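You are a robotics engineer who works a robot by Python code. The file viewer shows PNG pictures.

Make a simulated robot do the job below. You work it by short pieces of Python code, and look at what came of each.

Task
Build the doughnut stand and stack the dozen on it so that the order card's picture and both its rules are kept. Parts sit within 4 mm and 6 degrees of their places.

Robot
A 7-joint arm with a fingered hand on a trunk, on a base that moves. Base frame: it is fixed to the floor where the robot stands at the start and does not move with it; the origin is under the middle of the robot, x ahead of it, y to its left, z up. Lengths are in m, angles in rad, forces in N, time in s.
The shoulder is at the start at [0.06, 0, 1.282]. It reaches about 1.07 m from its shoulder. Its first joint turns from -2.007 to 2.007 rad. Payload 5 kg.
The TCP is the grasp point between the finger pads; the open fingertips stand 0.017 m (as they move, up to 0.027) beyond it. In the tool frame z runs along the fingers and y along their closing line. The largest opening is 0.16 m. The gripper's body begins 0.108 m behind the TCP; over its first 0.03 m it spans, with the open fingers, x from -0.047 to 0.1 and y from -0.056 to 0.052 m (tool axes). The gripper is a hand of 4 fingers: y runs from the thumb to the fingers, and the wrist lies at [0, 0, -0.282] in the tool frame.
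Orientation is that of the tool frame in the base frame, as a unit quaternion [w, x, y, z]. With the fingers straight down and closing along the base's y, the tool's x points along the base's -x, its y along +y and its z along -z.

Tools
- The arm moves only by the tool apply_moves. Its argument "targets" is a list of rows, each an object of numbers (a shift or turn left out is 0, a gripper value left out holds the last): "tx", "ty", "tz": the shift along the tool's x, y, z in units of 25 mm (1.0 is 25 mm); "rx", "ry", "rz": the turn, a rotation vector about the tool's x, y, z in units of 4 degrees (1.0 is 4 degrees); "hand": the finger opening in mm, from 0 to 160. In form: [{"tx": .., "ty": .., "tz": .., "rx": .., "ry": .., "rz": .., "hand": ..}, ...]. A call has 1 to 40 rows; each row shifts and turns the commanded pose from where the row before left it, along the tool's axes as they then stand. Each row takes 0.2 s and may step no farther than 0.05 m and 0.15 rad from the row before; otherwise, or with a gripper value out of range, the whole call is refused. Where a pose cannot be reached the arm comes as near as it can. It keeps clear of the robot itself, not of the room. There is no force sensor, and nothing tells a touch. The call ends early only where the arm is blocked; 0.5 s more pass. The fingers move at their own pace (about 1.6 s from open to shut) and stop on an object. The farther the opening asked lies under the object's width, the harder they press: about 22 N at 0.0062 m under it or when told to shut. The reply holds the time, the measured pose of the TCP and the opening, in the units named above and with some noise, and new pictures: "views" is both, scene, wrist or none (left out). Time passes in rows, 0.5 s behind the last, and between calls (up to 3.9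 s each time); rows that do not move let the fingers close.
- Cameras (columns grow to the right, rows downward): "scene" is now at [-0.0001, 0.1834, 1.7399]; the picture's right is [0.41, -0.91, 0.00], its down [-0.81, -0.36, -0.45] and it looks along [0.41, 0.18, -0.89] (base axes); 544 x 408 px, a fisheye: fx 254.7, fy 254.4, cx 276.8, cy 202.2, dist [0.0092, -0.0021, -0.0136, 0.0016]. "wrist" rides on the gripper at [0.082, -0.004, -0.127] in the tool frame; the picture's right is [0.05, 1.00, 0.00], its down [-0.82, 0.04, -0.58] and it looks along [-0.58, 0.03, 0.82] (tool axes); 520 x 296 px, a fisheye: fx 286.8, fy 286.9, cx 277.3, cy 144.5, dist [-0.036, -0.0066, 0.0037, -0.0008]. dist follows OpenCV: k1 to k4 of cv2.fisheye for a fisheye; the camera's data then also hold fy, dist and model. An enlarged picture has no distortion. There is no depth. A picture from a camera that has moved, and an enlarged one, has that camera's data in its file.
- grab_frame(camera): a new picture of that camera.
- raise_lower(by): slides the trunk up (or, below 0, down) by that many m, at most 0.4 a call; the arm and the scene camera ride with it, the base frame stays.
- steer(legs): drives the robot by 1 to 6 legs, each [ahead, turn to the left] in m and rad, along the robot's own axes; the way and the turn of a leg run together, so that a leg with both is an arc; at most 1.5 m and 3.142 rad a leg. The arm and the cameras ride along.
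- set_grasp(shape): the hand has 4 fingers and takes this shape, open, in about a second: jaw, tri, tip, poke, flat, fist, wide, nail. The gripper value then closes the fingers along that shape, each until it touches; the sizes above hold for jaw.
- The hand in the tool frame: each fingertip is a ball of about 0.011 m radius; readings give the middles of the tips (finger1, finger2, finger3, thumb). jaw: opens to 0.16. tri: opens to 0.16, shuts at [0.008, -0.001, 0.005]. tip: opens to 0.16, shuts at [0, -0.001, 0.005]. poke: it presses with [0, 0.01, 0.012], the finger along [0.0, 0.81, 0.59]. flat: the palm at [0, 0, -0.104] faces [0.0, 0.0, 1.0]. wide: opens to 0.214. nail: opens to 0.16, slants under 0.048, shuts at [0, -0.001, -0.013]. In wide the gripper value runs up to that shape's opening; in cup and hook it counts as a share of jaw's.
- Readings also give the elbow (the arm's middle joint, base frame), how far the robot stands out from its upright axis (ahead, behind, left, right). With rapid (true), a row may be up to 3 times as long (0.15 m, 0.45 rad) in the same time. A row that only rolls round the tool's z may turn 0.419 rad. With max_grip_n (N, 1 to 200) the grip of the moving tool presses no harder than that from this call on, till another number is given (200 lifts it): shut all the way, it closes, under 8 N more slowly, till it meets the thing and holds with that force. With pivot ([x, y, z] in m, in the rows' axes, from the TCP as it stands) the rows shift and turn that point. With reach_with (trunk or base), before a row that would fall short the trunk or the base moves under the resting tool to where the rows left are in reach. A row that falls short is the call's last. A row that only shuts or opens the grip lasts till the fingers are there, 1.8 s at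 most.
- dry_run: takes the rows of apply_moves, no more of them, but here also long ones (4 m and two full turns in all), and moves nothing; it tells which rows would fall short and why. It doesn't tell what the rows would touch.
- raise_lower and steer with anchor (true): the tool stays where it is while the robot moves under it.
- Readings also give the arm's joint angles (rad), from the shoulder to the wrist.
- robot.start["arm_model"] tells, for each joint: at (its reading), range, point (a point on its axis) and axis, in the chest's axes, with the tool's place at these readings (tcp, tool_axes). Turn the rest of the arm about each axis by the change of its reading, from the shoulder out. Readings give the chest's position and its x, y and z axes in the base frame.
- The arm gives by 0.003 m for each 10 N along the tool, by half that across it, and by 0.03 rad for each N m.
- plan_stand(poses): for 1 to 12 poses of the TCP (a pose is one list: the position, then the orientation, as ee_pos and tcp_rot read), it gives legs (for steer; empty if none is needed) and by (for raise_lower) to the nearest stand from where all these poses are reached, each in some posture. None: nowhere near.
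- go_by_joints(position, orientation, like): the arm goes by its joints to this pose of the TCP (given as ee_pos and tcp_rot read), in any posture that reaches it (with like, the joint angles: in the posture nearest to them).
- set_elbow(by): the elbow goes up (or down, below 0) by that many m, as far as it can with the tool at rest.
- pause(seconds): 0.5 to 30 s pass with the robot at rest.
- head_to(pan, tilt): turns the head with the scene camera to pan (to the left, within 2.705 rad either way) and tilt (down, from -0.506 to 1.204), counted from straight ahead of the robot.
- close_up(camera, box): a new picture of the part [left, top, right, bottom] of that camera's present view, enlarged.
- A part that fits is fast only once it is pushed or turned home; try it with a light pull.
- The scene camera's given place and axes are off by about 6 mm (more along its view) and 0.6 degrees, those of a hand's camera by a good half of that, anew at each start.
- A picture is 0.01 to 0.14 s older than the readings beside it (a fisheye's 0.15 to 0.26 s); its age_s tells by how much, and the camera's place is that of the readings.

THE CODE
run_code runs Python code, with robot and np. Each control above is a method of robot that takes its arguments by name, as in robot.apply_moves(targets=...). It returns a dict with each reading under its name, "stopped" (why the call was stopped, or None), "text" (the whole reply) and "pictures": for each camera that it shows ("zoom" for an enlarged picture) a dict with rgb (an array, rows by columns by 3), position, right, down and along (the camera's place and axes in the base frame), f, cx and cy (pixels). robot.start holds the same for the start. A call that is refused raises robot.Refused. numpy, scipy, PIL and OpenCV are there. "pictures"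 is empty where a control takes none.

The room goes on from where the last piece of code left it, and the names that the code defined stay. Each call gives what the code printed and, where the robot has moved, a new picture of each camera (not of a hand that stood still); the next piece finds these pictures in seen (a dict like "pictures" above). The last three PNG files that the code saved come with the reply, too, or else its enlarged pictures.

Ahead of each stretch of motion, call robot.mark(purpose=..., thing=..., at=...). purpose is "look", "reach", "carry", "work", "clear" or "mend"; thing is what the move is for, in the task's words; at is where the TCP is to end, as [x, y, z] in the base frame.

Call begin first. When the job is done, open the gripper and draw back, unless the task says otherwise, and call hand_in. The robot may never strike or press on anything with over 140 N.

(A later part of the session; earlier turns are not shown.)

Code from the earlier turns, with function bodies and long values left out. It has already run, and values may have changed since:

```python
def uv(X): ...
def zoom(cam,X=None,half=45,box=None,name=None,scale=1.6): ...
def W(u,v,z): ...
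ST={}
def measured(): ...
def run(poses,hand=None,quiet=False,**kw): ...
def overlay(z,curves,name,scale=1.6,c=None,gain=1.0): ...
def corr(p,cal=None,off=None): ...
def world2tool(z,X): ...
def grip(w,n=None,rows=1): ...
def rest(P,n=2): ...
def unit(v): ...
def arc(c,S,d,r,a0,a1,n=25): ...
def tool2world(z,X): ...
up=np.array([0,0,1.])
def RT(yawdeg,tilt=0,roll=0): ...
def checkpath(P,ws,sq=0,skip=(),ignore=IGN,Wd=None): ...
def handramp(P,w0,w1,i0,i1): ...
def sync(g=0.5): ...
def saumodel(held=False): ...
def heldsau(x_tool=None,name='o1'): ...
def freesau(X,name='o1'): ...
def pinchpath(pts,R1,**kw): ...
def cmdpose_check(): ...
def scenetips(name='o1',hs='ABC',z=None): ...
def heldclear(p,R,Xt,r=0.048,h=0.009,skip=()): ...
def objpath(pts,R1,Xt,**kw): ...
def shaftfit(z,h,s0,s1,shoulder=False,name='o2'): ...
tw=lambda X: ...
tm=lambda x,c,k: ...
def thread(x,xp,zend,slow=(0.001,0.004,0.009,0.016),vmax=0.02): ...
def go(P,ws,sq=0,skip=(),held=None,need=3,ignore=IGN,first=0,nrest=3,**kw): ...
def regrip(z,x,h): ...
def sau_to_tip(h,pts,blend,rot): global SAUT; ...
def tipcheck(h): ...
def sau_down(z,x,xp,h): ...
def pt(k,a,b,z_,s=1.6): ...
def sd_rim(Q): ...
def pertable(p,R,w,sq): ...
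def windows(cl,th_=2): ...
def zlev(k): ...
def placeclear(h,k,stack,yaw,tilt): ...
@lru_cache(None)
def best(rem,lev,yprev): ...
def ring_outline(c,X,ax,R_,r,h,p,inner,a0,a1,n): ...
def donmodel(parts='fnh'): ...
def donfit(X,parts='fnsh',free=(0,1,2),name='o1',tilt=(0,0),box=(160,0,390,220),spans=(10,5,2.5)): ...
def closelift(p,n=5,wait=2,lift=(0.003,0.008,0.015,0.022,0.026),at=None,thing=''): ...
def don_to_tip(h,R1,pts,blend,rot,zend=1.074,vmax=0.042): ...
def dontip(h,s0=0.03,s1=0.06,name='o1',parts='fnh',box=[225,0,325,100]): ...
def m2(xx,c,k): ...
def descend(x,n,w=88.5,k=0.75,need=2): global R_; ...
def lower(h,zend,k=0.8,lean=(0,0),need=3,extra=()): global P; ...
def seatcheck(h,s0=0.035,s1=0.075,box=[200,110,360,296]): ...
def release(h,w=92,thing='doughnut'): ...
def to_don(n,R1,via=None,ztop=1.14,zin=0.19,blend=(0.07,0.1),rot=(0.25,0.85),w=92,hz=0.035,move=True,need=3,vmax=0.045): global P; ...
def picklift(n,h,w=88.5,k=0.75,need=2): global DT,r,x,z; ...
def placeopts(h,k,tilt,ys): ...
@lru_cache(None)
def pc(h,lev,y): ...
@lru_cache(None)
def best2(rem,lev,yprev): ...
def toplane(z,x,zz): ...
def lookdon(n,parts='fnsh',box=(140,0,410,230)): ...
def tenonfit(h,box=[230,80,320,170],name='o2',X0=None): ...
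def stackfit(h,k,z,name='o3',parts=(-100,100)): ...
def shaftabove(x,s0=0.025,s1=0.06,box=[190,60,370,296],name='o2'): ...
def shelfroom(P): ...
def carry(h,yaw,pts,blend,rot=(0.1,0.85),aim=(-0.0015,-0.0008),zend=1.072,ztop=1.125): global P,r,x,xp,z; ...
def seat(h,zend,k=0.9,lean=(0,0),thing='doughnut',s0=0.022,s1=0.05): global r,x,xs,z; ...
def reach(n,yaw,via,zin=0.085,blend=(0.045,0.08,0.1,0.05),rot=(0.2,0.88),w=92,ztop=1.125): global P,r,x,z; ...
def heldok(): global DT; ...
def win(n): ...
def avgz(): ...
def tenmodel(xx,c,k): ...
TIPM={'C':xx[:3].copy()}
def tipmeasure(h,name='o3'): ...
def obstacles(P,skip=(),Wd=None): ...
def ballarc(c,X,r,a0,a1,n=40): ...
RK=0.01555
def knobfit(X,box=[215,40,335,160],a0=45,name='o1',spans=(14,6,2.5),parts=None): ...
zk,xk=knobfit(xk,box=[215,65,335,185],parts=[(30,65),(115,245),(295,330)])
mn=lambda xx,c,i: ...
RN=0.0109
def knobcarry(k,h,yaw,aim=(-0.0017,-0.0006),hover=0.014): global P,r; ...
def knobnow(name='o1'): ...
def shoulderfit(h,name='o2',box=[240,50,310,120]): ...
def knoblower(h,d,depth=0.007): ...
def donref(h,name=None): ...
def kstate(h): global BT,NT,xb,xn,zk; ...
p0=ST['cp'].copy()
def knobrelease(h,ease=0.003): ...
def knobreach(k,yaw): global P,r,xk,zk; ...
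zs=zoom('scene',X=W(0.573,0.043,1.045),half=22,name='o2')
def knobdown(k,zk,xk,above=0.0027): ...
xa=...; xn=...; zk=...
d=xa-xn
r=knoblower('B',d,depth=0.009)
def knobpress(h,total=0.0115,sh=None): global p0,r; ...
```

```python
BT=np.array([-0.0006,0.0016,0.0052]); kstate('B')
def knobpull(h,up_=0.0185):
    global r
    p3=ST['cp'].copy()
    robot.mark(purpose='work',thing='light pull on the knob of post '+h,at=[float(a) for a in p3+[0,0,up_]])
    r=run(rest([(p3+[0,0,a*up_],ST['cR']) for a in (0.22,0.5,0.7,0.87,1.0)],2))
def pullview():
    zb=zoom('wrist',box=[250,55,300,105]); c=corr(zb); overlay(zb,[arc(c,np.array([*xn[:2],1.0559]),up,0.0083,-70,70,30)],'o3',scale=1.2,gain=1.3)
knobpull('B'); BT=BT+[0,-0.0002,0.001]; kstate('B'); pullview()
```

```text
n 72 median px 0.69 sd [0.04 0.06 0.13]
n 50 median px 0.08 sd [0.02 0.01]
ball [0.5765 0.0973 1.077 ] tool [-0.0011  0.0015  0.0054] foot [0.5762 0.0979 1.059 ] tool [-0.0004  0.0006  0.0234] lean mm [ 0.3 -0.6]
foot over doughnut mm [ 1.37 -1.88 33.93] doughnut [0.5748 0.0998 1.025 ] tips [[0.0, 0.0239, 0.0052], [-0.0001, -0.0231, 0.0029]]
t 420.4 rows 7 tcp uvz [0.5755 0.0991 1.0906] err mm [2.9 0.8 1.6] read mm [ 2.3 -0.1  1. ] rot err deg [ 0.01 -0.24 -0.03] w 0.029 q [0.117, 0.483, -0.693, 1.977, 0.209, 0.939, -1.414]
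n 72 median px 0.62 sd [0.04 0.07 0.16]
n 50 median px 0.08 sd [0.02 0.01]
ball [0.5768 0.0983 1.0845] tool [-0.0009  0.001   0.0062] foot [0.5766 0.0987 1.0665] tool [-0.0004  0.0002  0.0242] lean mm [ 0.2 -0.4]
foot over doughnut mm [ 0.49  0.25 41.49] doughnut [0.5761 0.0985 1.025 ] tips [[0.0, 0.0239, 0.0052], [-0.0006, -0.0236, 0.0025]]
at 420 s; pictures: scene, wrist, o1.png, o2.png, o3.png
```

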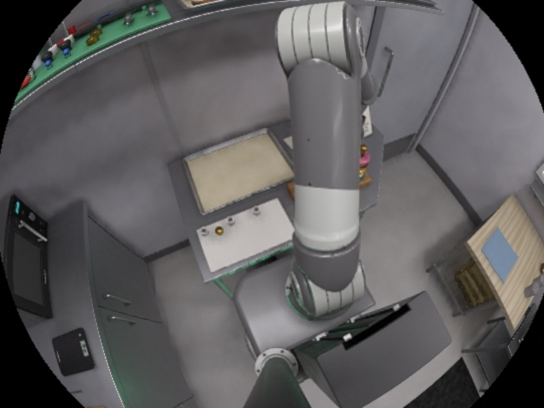

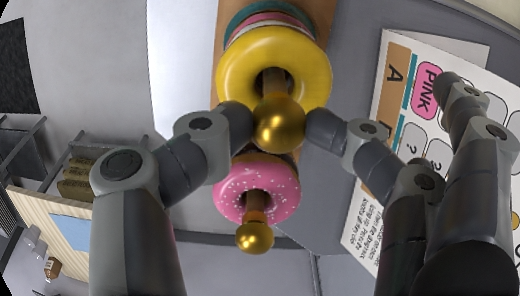

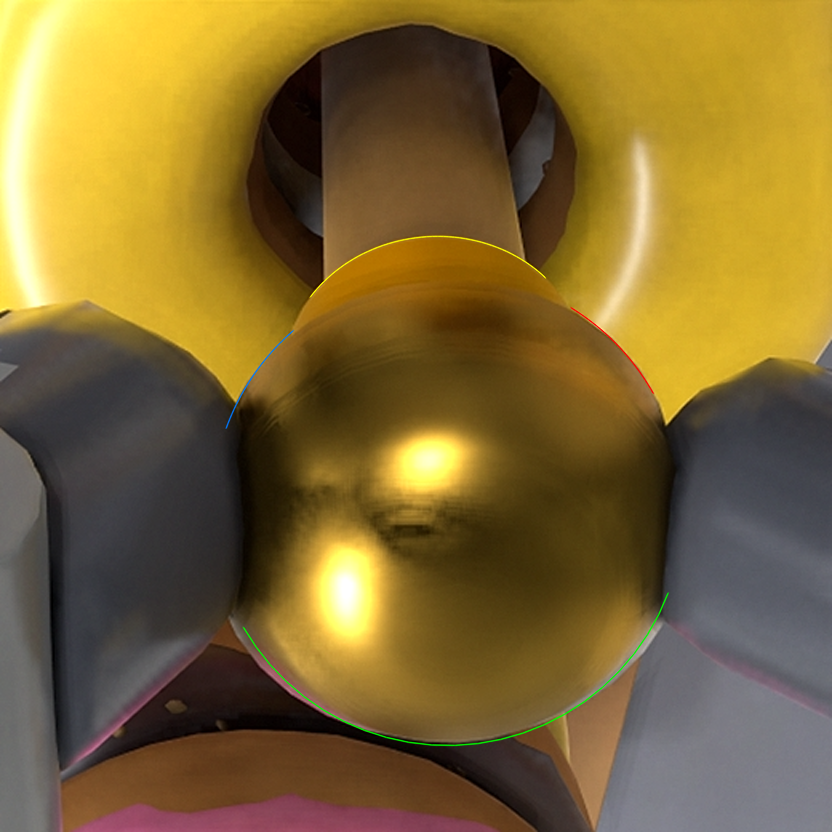

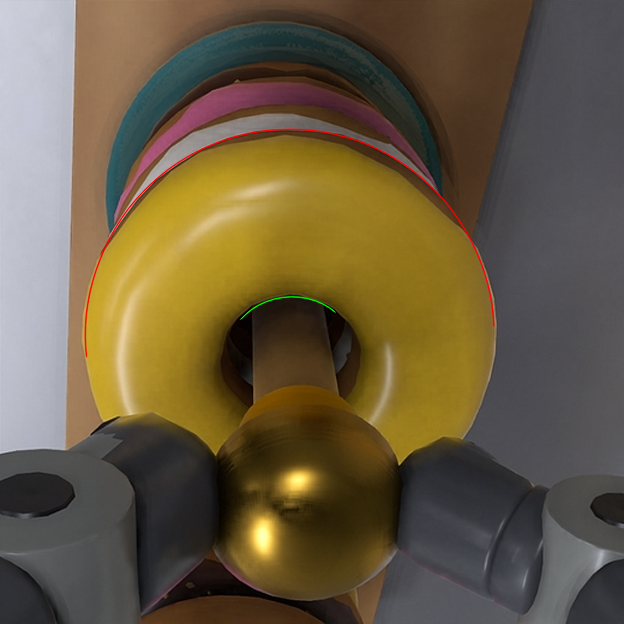

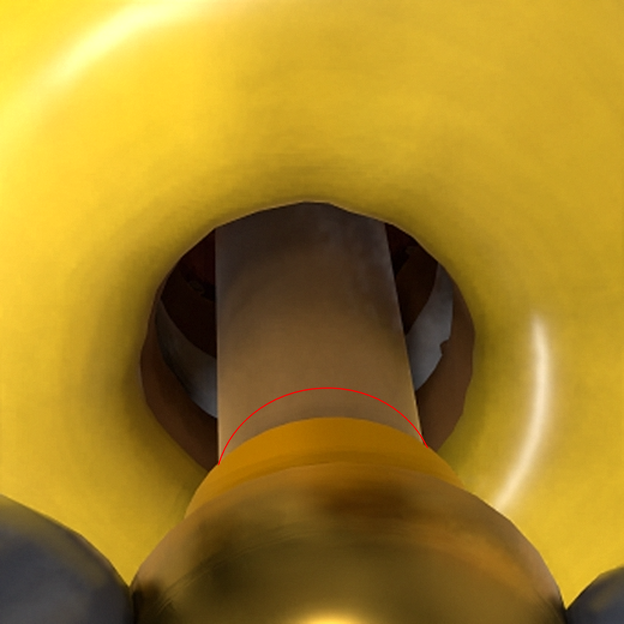

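```python
def reseat(h,D=0.0098,sh=None):
    global r
    p5=ST['cp'].copy(); sh=np.zeros(3) if sh is None else sh
    robot.mark(purpose='work',thing='seat post %s with its knob again'%h,at=[float(a) for a in p5-[0,0,D]])
    r=run(rest([(p5+sh*a-[0,0,a*D],ST['cR']) for a in (0.3,0.6,0.85,1)],2))
reseat('B',sh=W(-0.0007,0,0)); kstate('B')
zs407=zs
if xn[2]<1.0608:
    knobrelease('B',0.002); knobreach('k1',-86)
```

```text
t 421.7 rows 6 tcp uvz [0.5733 0.0987 1.0824] err mm [1.5 0.3 3.1] read mm [ 2.5 -0.5  3.5] rot err deg [-0.13 -0.27 -0.02] w 0.029 q [0.127, 0.494, -0.684, 1.983, 0.227, 0.922, -1.419]
n 72 median px 0.6 sd [0.04 0.06 0.14]
n 50 median px 0.08 sd [0.02 0.01]
ball [0.5747 0.0979 1.0765] tool [-0.0009  0.001   0.0059] foot [0.5746 0.0983 1.0585] tool [-0.0003  0.0003  0.0239] lean mm [ 0.1 -0.5]
foot over doughnut mm [-0.23 -0.09 35.75] doughnut [0.5748 0.0984 1.0228] tips [[0.0, 0.0239, 0.0052], [-0.0006, -0.0236, 0.0025]]
t 422.8 rows 3 tcp uvz [0.5731 0.0992 1.0808] err mm [ 1.2  0.9 -0.5] read mm [ 0.9 -0.3  1.2] rot err deg [ 0.01 -0.2  -0.04] w 0.0465 q [0.126, 0.492, -0.684, 1.984, 0.225, 0.922, -1.419]
[[0.0, 0.0326, 0.0063], [-0.0001, -0.0338, 0.0038]]
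shelf 0.099
rows 18 least room [((4.4, 'finger', 'capB'), 0), ((8.9, 'finger', 'capB'), 1), ((18.5, 'thumb', 'k1'), 17)]
t 427.1 rows 20 tcp uvz [0.5647 0.5776 0.9492] err mm [-1.8 -0.3  1.1] read mm [-1.   0.6  0.9] rot err deg [-0.01 -0.26 -0.37] w 0.0443 q [-0.726, 0.571, -0.311, 2.286, 0.415, 0.361, -0.209]
n 60 median px 0.39 sd [0.06 0.09 0.18]
ball [0.5652 0.5779 0.9103] rel pinch [  1.3   0.4 -34.2] tool [ 0.0004 -0.0008  0.0389]
at 427 s; pictures: scene, wrist, o2.png, o1.png
```

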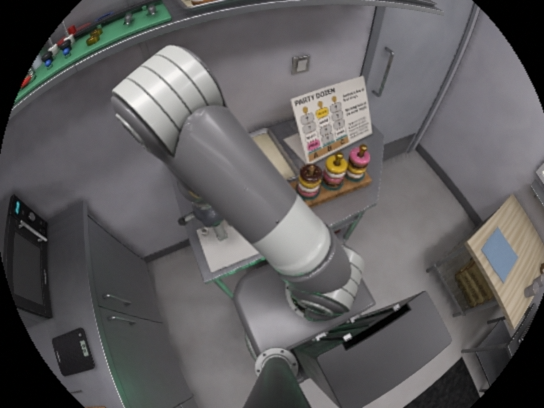

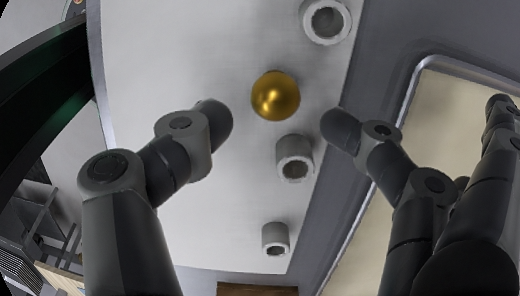

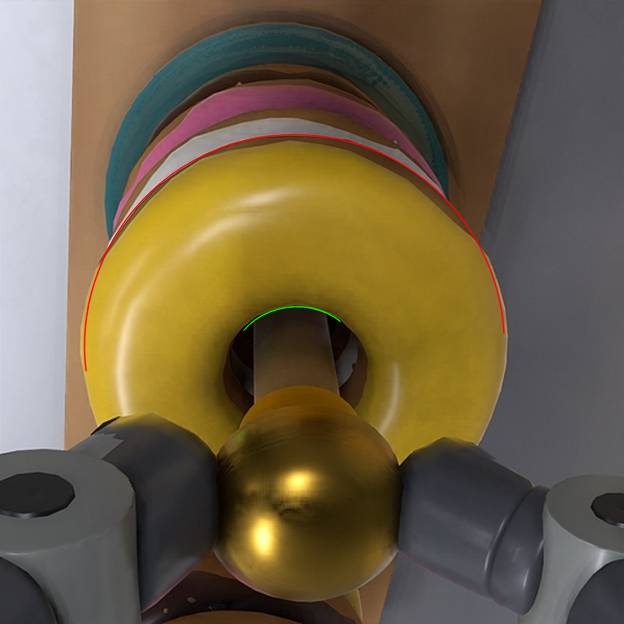

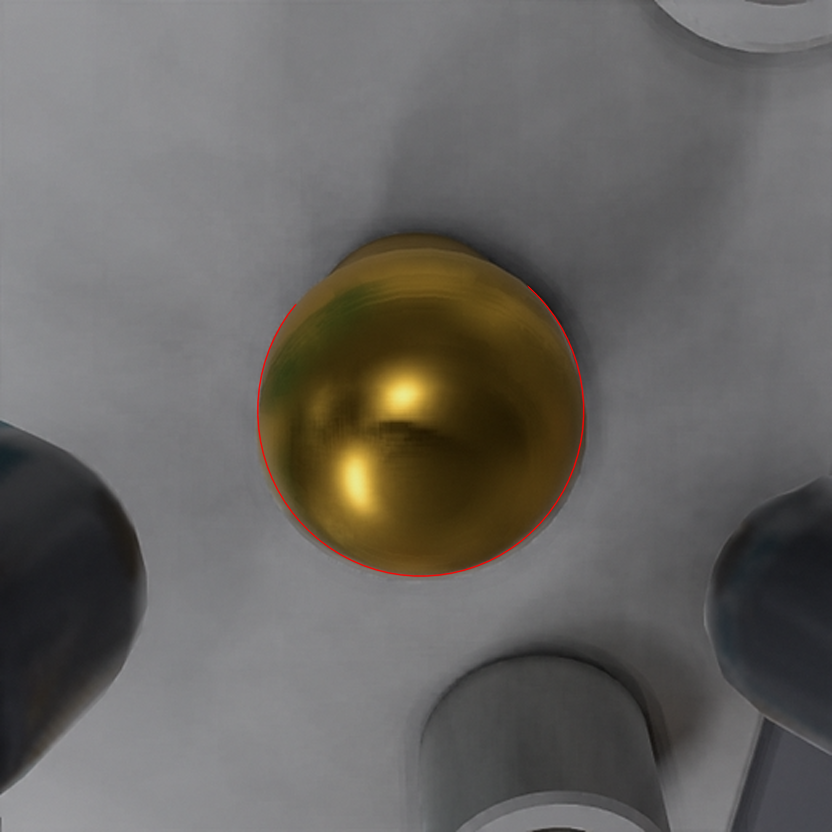

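```python
zs=zoom('scene',box=zs407['box'],name='o2'); cs=corr(zs); cu=[]
for h in 'BC':
    XB=np.array([*TIPM[h][:2],1.0738]); cu+=[ballarc(cs,XB,RK,45,315),arc(cs,XB-[0,0,0.018],up,RN,-80,80)]
overlay(zs,cu,'o1',scale=1.6)
zs2=zoom('scene',X=W(0.576,0.10,1.0),half=42,name='o3')
```

```text
at 427 s; pictures: o2.png, o1.png, o3.png
```

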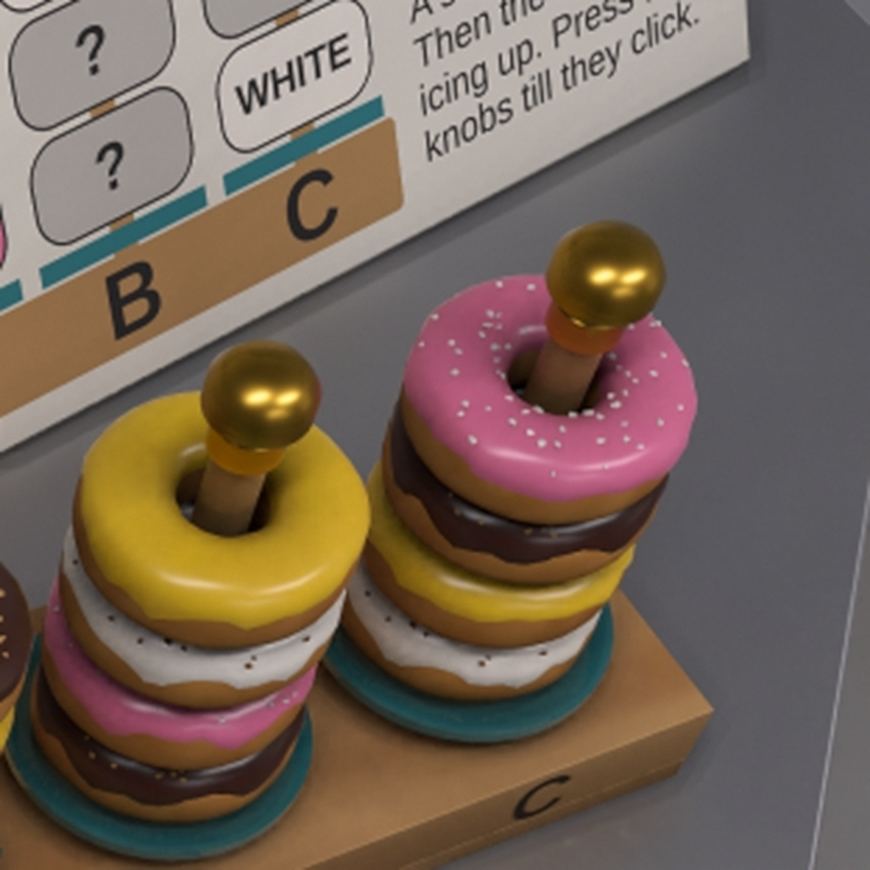

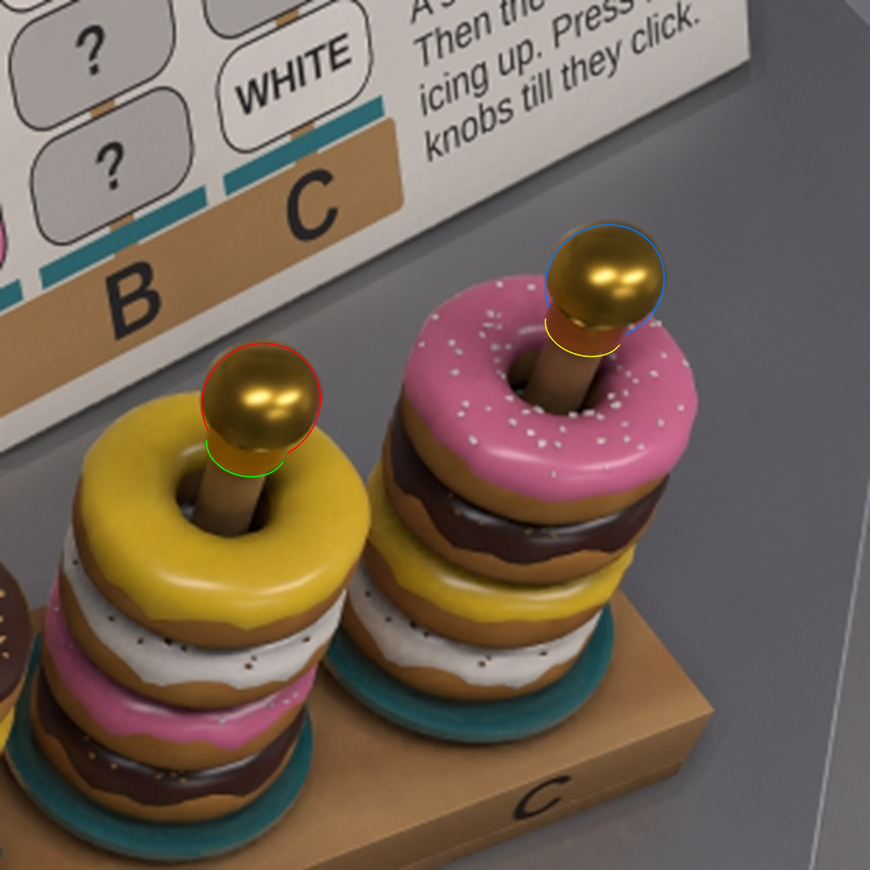

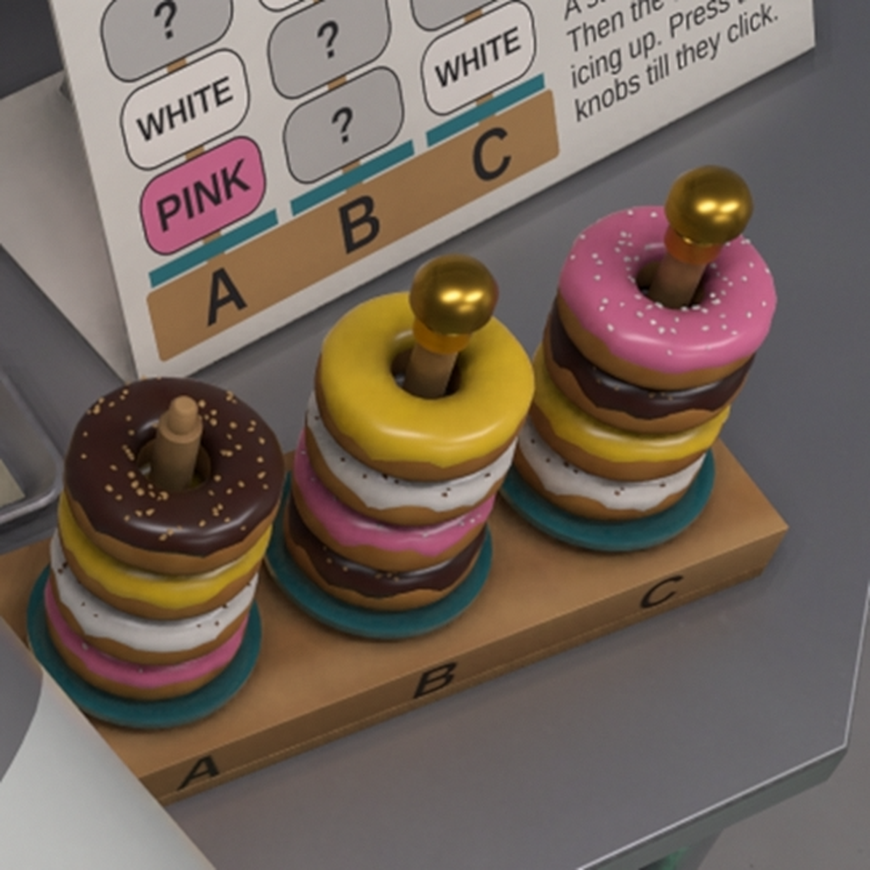

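```python
r=knobdown('k1',zk,xk)
if r is not None:
    r=grip(0,6,rows=3); ST['mp'],ST['mR']=measured()
    BT=np.array([0,0,0.0076]); NT=np.array([0.0004,-0.0008,0.0255])
    zk,xb,xn=knobnow('o3'); BT=world2tool(zk,xb); NT=world2tool(zk,xn)
    if abs(BT[0])<0.002 and 0.005<BT[2]<0.0095 and np.linalg.norm((xb-xn)[:2])<0.0012 and 0.024<r['grip_width']<0.031:
        knobcarry('k1','A',-86,aim=(-0.0015,-0.0014))
        if r is not None:
            zk,xb,xn=knobnow(); xa,xb3=shoulderfit('A'); print('tip-foot',(1000*uv(xa-xn)).round(2),(1000*uv(xb3-xn)).round(2))
```

```text
pinch z 0.9125753308407737
rows 5 least room [((6.6, 'thumb', 'k1'), 4), ((6.7, 'thumb', 'k1'), 3), ((7.7, 'thumb', 'k1'), 2)]
t 428.6 rows 5 tcp uvz [0.5668 0.5787 0.9188] err mm [-0.1  0.5  1.6] read mm [-0.8 -0.3 -0.5] rot err deg [ 0.08 -0.2  -0.56] w 0.0443 q [-0.654, 0.649, -0.232, 2.267, 0.476, 0.278, -0.229]
t 430.5 w 0.0243 tips [[-0.0005, 0.0227, 0.0075], [0.0006, -0.0262, 0.0038]] read mm [-0.5 -0.3 -0.9]
n 72 median px 0.54 sd [0.04 0.06 0.11]
n 50 median px 0.12 sd [0.02 0.01]
ball [0.5671 0.5788 0.9119] tool [ 0.     -0.0002  0.0065] foot [0.5668 0.579  0.8939] tool [ 0.0004 -0.0011  0.0245] lean mm [ 0.3 -0.2]
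foot room [((14.0, 'postA'), 17), ((18.7, 'postA'), 16)] 0.089
rows 18 least room [((8.4, 'spare', 'rim'), 0), ((10.0, 'spare', 'rim'), 1), ((24.0, 'spare', 'rim'), 2)]
t 434.8 rows 21 tcp uvz [0.5779 0.2076 1.1058] err mm [ 0.4  2.1 -0.3] read mm [ 1.8  1.8 -0.3] rot err deg [ 0.08 -0.18 -0.55] w 0.0239 q [-0.168, 0.318, -0.742, 2.15, 0.11, 0.878, -1.124]
n 71 median px 0.54 sd [0.03 0.06 0.14]
n 50 median px 0.11 sd [0.02 0.01]
ball [0.5779 0.2083 1.1008] tool [ 0.0007 -0.0002  0.005 ] foot [0.5776 0.2086 1.0828] tool [ 0.0011 -0.001   0.023 ] lean mm [ 0.3 -0.3]
n 94 median px 0.33 sd [0.01 0.01]
n 94 median px 0.31 sd [0.04 0.08 0.22]
tip (z known) [0.5773 0.2081 1.0673] tip (by size) [0.5774 0.2079 1.0667]
tip-foot [ -0.26  -0.53 -15.46] [ -0.22  -0.75 -16.03]
at 435 s; pictures: scene, wrist, o3.png, o1.png, o2.png
```

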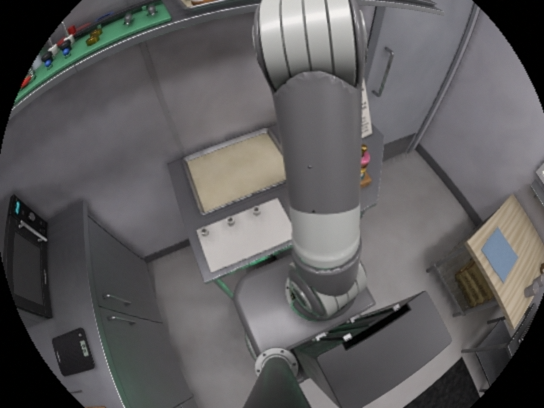

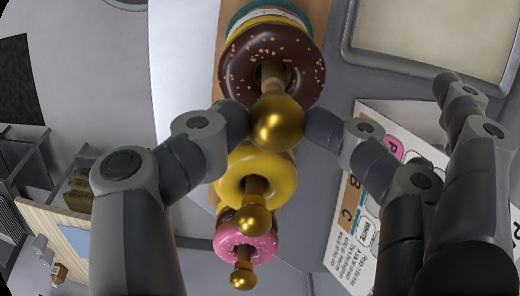

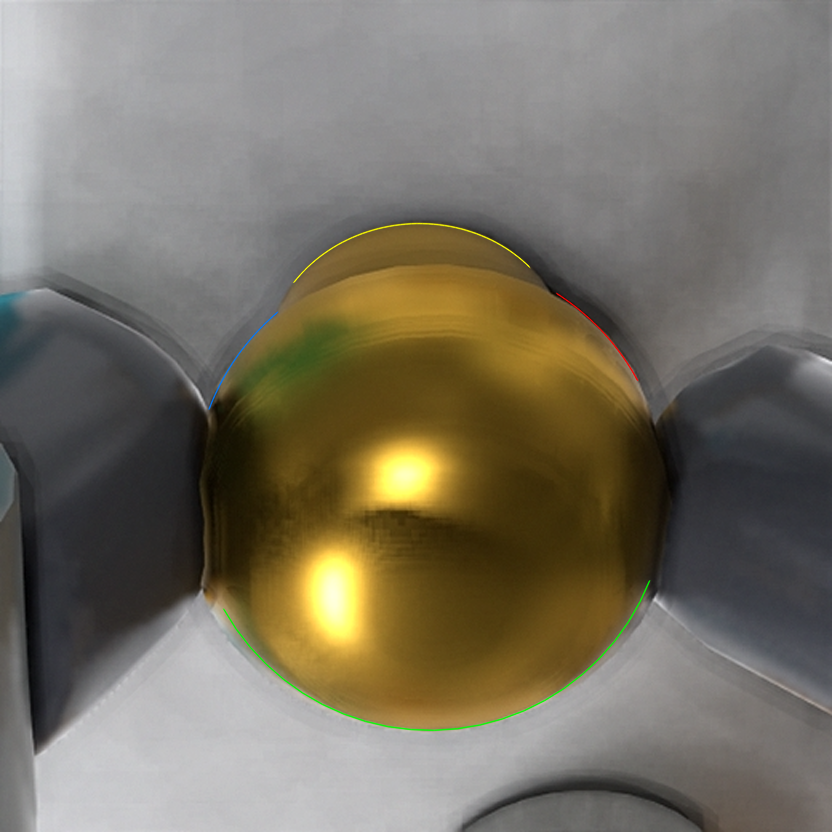

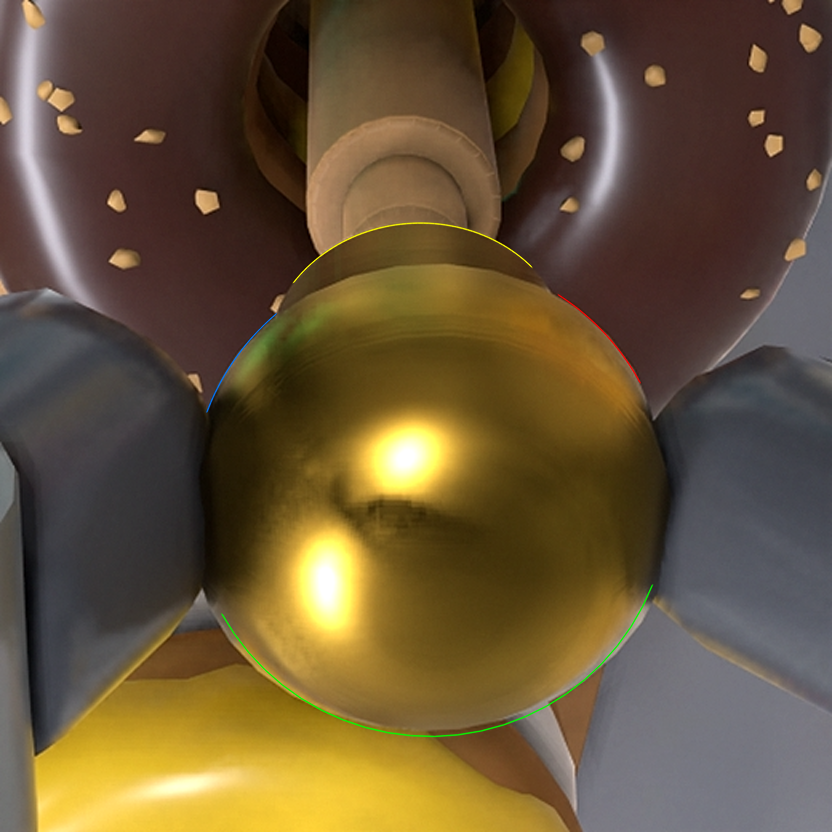

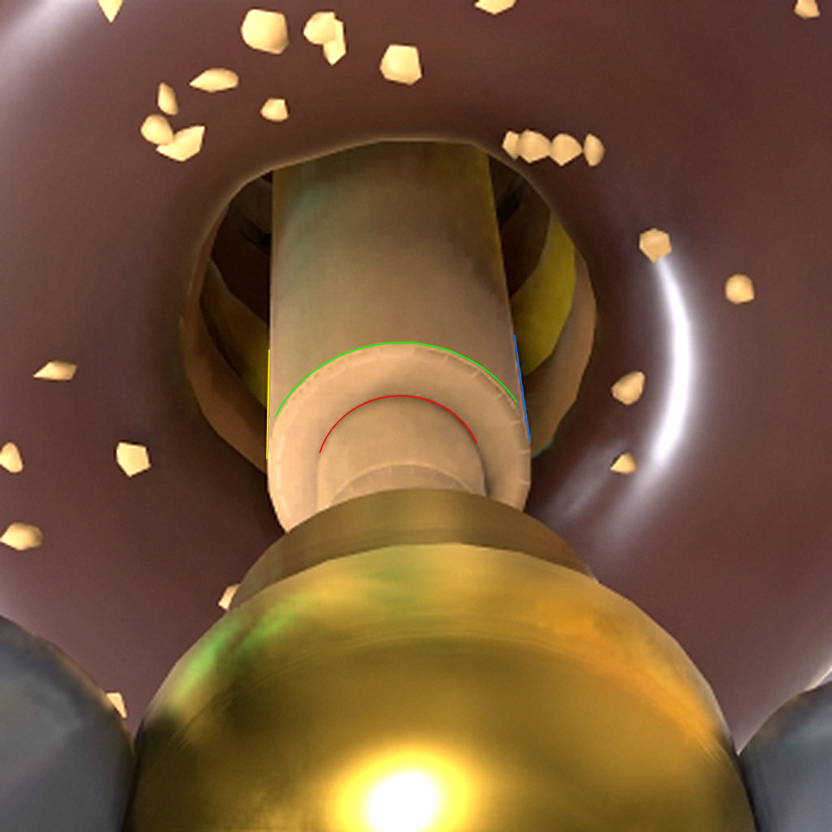

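```python
NT=np.array([0.0003,-0.0011,0.0248]); BT=np.array([0,-0.0002,0.0067]); xn=tool2world(zk,NT)
d=0.5*(xa+xb3)-xn; print((1000*uv(d)).round(2))
r=knoblower('A',d,depth=0.0085); kstate('A')
zA0=zoom('wrist',box=[200,10,350,160])
zc=zoom('wrist',box=[215,246,265,296],name='o3')
```

```text
[ -0.3    0.16 -13.95]
t 436.6 rows 8 tcp uvz [0.5782 0.2064 1.0845] err mm [1.  0.7 0.9] read mm [2.6 1.4 1. ] rot err deg [ 0.08 -0.1  -0.47] w 0.0239 q [-0.133, 0.361, -0.709, 2.166, 0.178, 0.819, -1.154]
n 72 median px 0.61 sd [0.03 0.05 0.11]
n 49 median px 0.1 sd [0.02 0.01]
ball [0.5782 0.2069 1.0789] tool [ 0.0005 -0.0002  0.0056] foot [0.578  0.2072 1.0609] tool [ 0.0008 -0.001   0.0236] lean mm [ 0.3 -0.3]
foot over doughnut mm [-0.33  1.38 36.12] doughnut [0.5783 0.2058 1.0248] tips [[-0.0005, 0.0227, 0.0075], [0.0006, -0.0262, 0.0038]]
at 437 s; pictures: scene, wrist, o1.png, o2.png, o3.png
```

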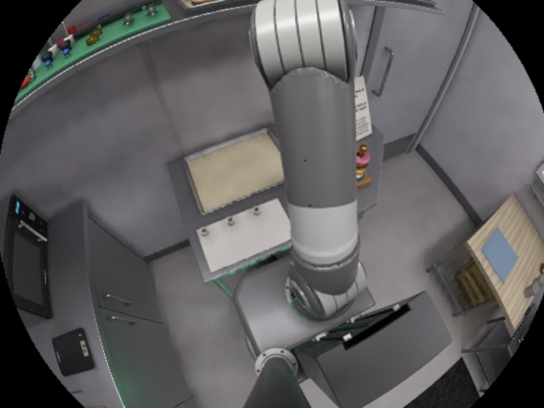

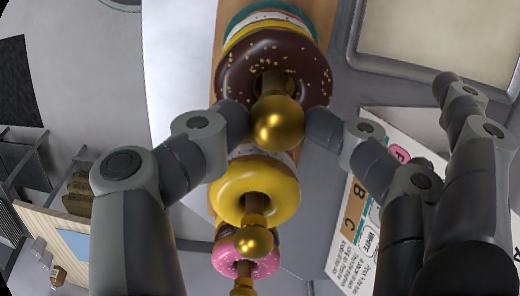

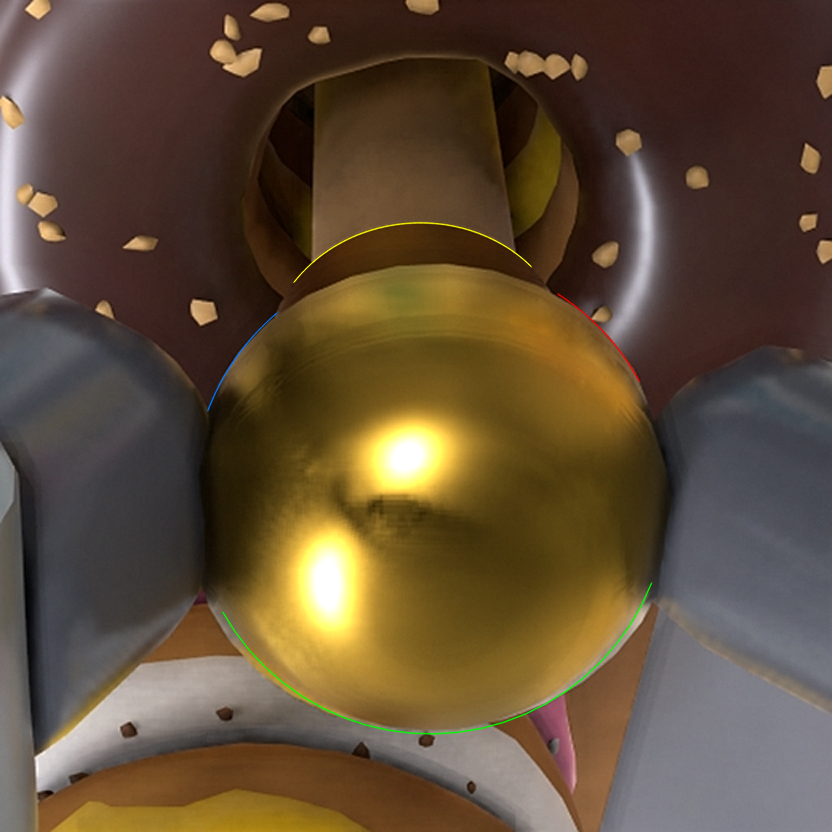

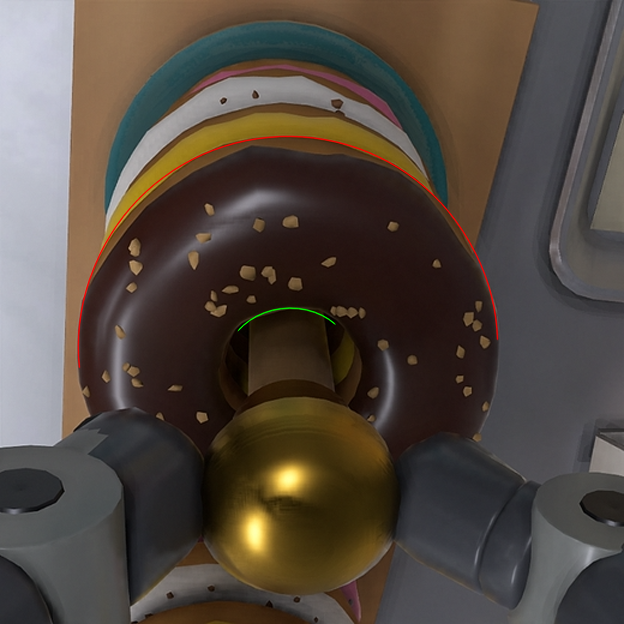

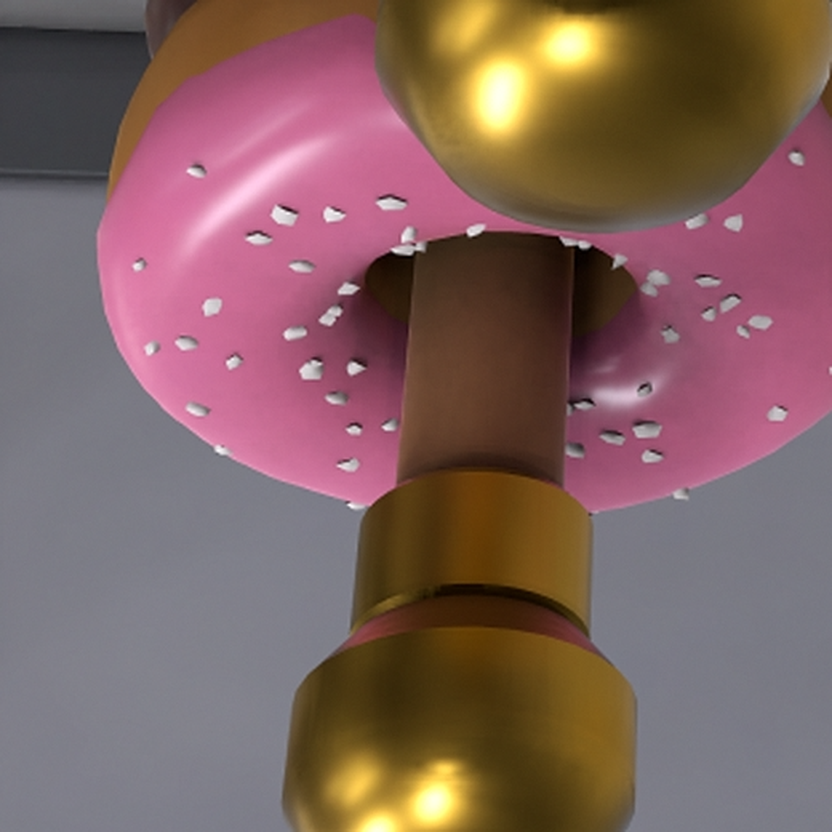

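```python
zc=zoom('wrist',box=[233,264,255,286],name='o1'); cc=corr(zc)
zb_=zoom('wrist',box=[240,202,270,232],name='o2')
o=np.array(cc['position']); dC=np.array([*TIPM['C'][:2],1.057])-o; print(np.degrees(np.arctan2(np.hypot(*dC[:2]),-dC[2])),np.linalg.norm(dC),zc['f'])
```

```text
62.95265735250513 0.3318204380949082 1939.9
at 437 s; pictures: o1.png, o2.png
```

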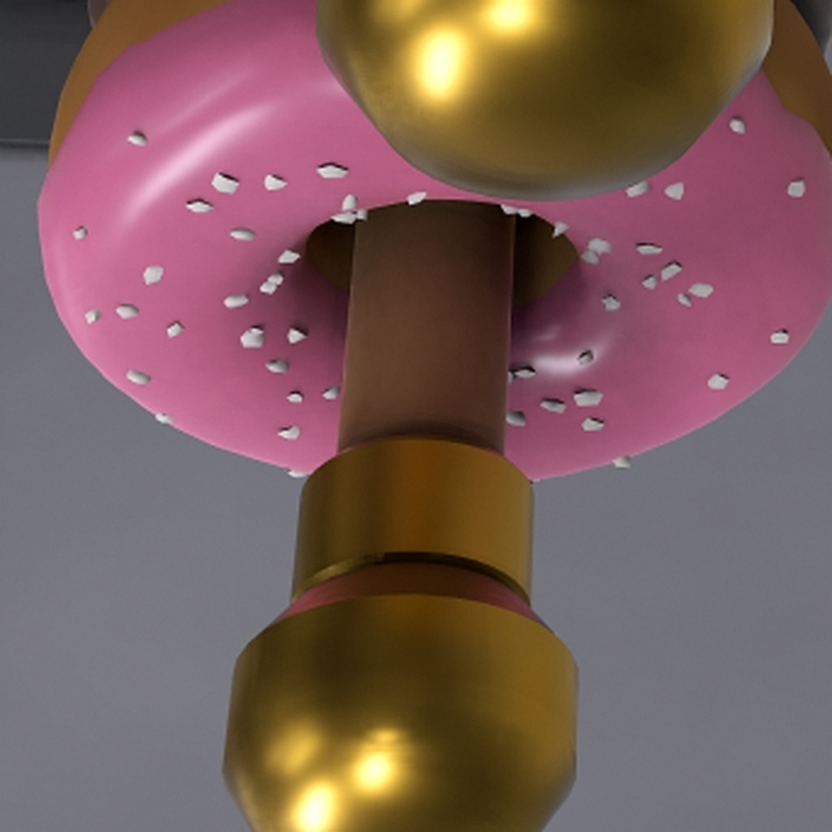

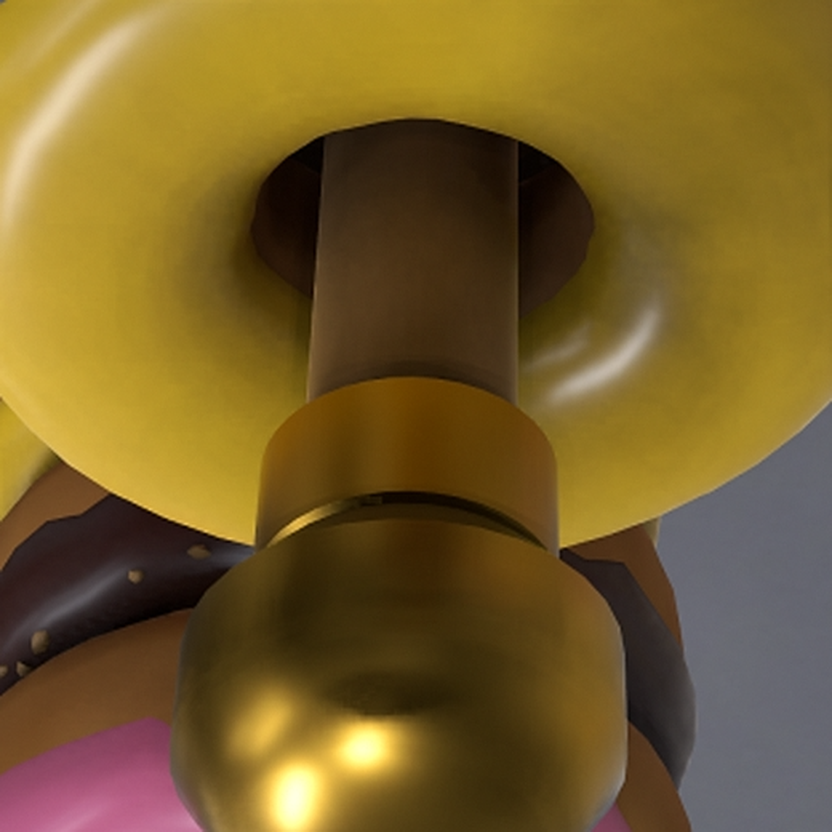

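```python
from PIL import Image
im=zc['rgb'][240:310,175:355].astype(float); im=np.clip(255*(im/im.max())**0.7,0,255).astype(np.uint8)
Image.fromarray(im).resize((180*6,70*6),Image.BICUBIC).save('o1.png')
col=zc['rgb'][255:290,258:272].astype(float).mean(1); print(np.c_[np.arange(255,290),col.round(0)])
```

```text
[[255.  78.  47.  32.]
 [256.  78.  47.  32.]
 [257.  77.  46.  32.]
 [258.  74.  44.  30.]
 [259.  72.  43.  29.]
 [260.  72.  44.  30.]
 [261.  69.  41.  28.]
 [262.  63.  38.  25.]
 [263.  57.  34.  22.]
 [264.  53.  31.  20.]
 [265.  50.  29.  19.]
 [266.  47.  27.  18.]
 [267.  44.  24.  16.]
 [268.  43.  23.  16.]
 [269.  42.  21.  14.]
 [270.  42.  21.  12.]
 [271.  46.  24.  10.]
 [272.  54.  29.  10.]
 [273.  61.  33.   7.]
 [274.  70.  37.   5.]
 [275.  89.  51.  11.]
 [276.  99.  57.  12.]
 [277.  97.  54.   7.]
 [278.  97.  55.   7.]
 [279.  97.  55.   7.]
 [280.  97.  55.   7.]
 [281.  97.  55.   7.]
 [282.  97.  55.   7.]
 [283.  98.  55.   7.]
 [284.  98.  55.   7.]
 [285.  98.  56.   7.]
 [286.  98.  56.   8.]
 [287.  98.  56.   7.]
 [288.  98.  56.   7.]
 [289.  98.  56.   7.]]
at 437 s; pictures: o1.png
```

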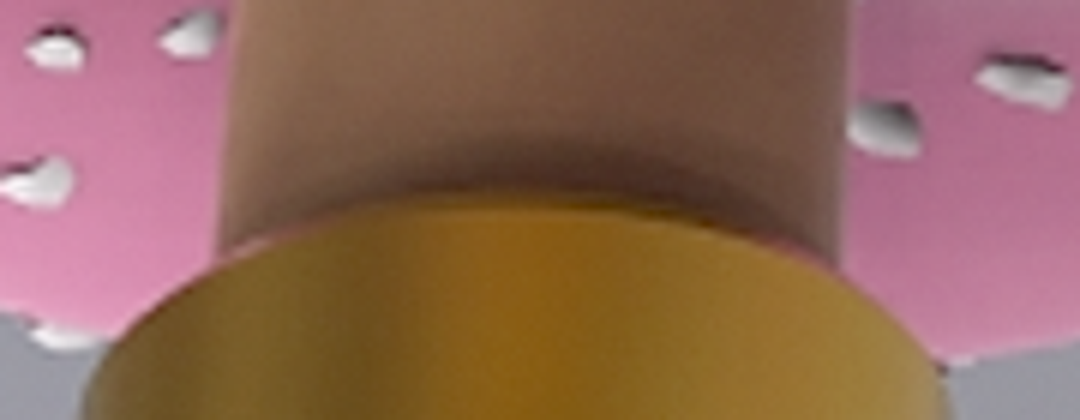

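```python
knobpress('A',total=0.0125,sh=W(0,-0.0004,0)); BT=BT+[0,0.0008,-0.0015]; kstate('A')
zfoot=xn[2]
knobpull('A',0.018); BT=BT+[0,-0.0002,0.001]; kstate('A'); pullview()
```

```text
t 438.9 rows 11 tcp uvz [0.5798 0.2064 1.0793] err mm [2.6 1.1 8.2] read mm [ 1.6 -0.2  7.6] rot err deg [-0.27 -0.23 -0.48] w 0.026 q [-0.117, 0.374, -0.696, 2.166, 0.199, 0.803, -1.166]
n 72 median px 0.79 sd [0.05 0.06 0.13]
n 50 median px 0.07 sd [0.02 0.01]
ball [0.5808 0.2067 1.0759] tool [0.0003 0.0008 0.0035] foot [0.5805 0.2073 1.0579] tool [ 0.0009 -0.0001  0.0215] lean mm [ 0.3 -0.5]
foot over doughnut mm [ 1.53  0.41 33.85] doughnut [0.579  0.2069 1.024 ] tips [[-0.0002, 0.0231, 0.0057], [-0.0001, -0.0248, 0.0027]]
t 440.4 rows 7 tcp uvz [0.5801 0.2073 1.0894] err mm [2.9 2.  0.3] read mm [1.2 1.5 0.3] rot err deg [-0.14 -0.13 -0.54] w 0.0252 q [-0.133, 0.349, -0.71, 2.162, 0.159, 0.833, -1.147]
n 72 median px 0.67 sd [0.04 0.06 0.12]
n 50 median px 0.07 sd [0.02 0.01]
ball [0.5806 0.2077 1.0851] tool [0.0005 0.0003 0.0044] foot [0.5804 0.2083 1.0671] tool [ 0.001  -0.0005  0.0223] lean mm [ 0.2 -0.5]
foot over doughnut mm [ 0.43  0.95 42.98] doughnut [0.58   0.2073 1.0241] tips [[-0.0002, 0.0231, 0.0057], [0.0005, -0.025, 0.0044]]
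at 440 s; pictures: scene, wrist, o1.png, o2.png, o3.png
```

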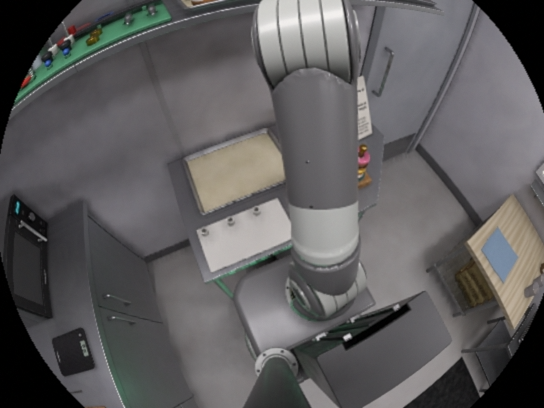

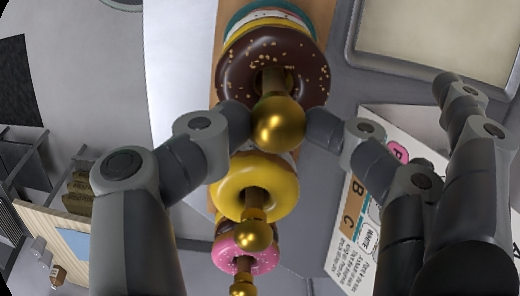

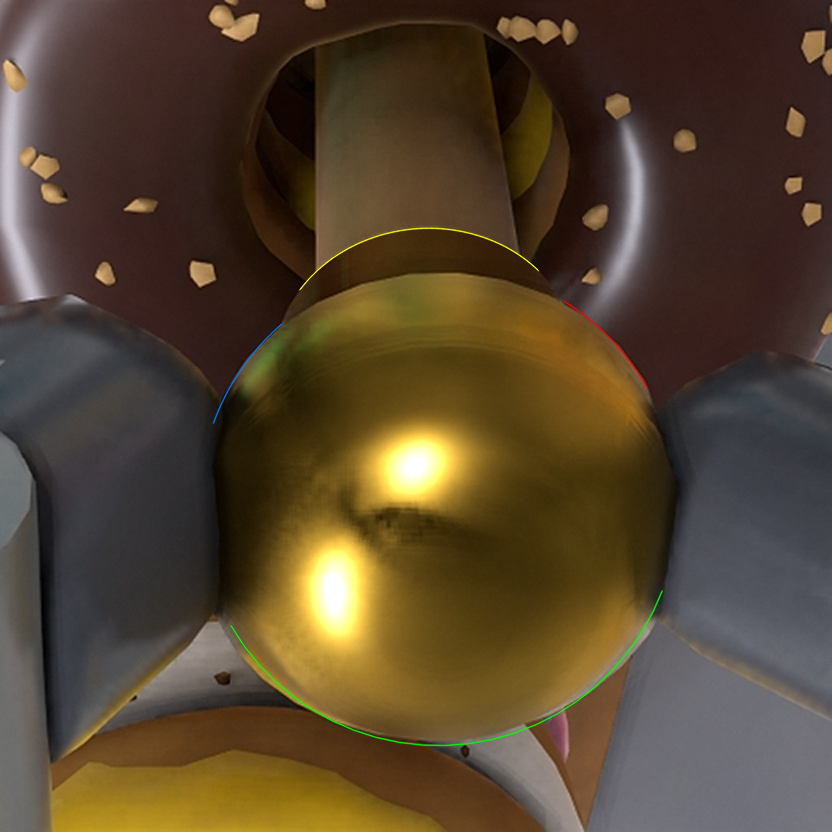

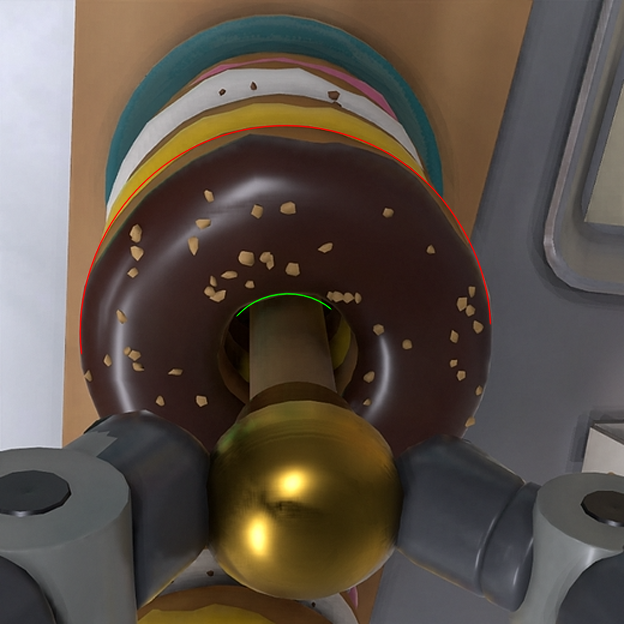

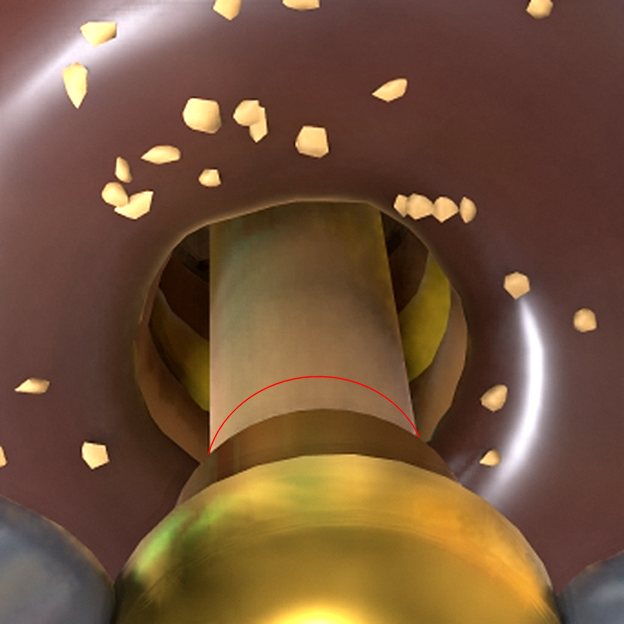

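```python
reseat('A',D=0.0128,sh=W(-0.0008,-0.0006,0)); kstate('A')
```

```text
t 441.7 rows 6 tcp uvz [0.5773 0.2052 1.0811] err mm [0.9 0.6 4.8] read mm [2.7 0.7 3.9] rot err deg [-0.1  -0.27 -0.46] w 0.0257 q [-0.115, 0.367, -0.695, 2.168, 0.187, 0.806, -1.161]
n 72 median px 0.76 sd [0.04 0.06 0.13]
n 49 median px 0.07 sd [0.02 0.01]
ball [0.5779 0.2056 1.077 ] tool [0.0004 0.0004 0.0041] foot [0.5777 0.2062 1.059 ] tool [ 0.0011 -0.0004  0.0221] lean mm [ 0.2 -0.6]
foot over doughnut mm [ 0.13 -0.09 34.41] doughnut [0.5775 0.2063 1.0246] tips [[-0.0002, 0.0231, 0.0057], [0.0005, -0.025, 0.0044]]
at 442 s; pictures: scene, wrist, o1.png, o2.png
```

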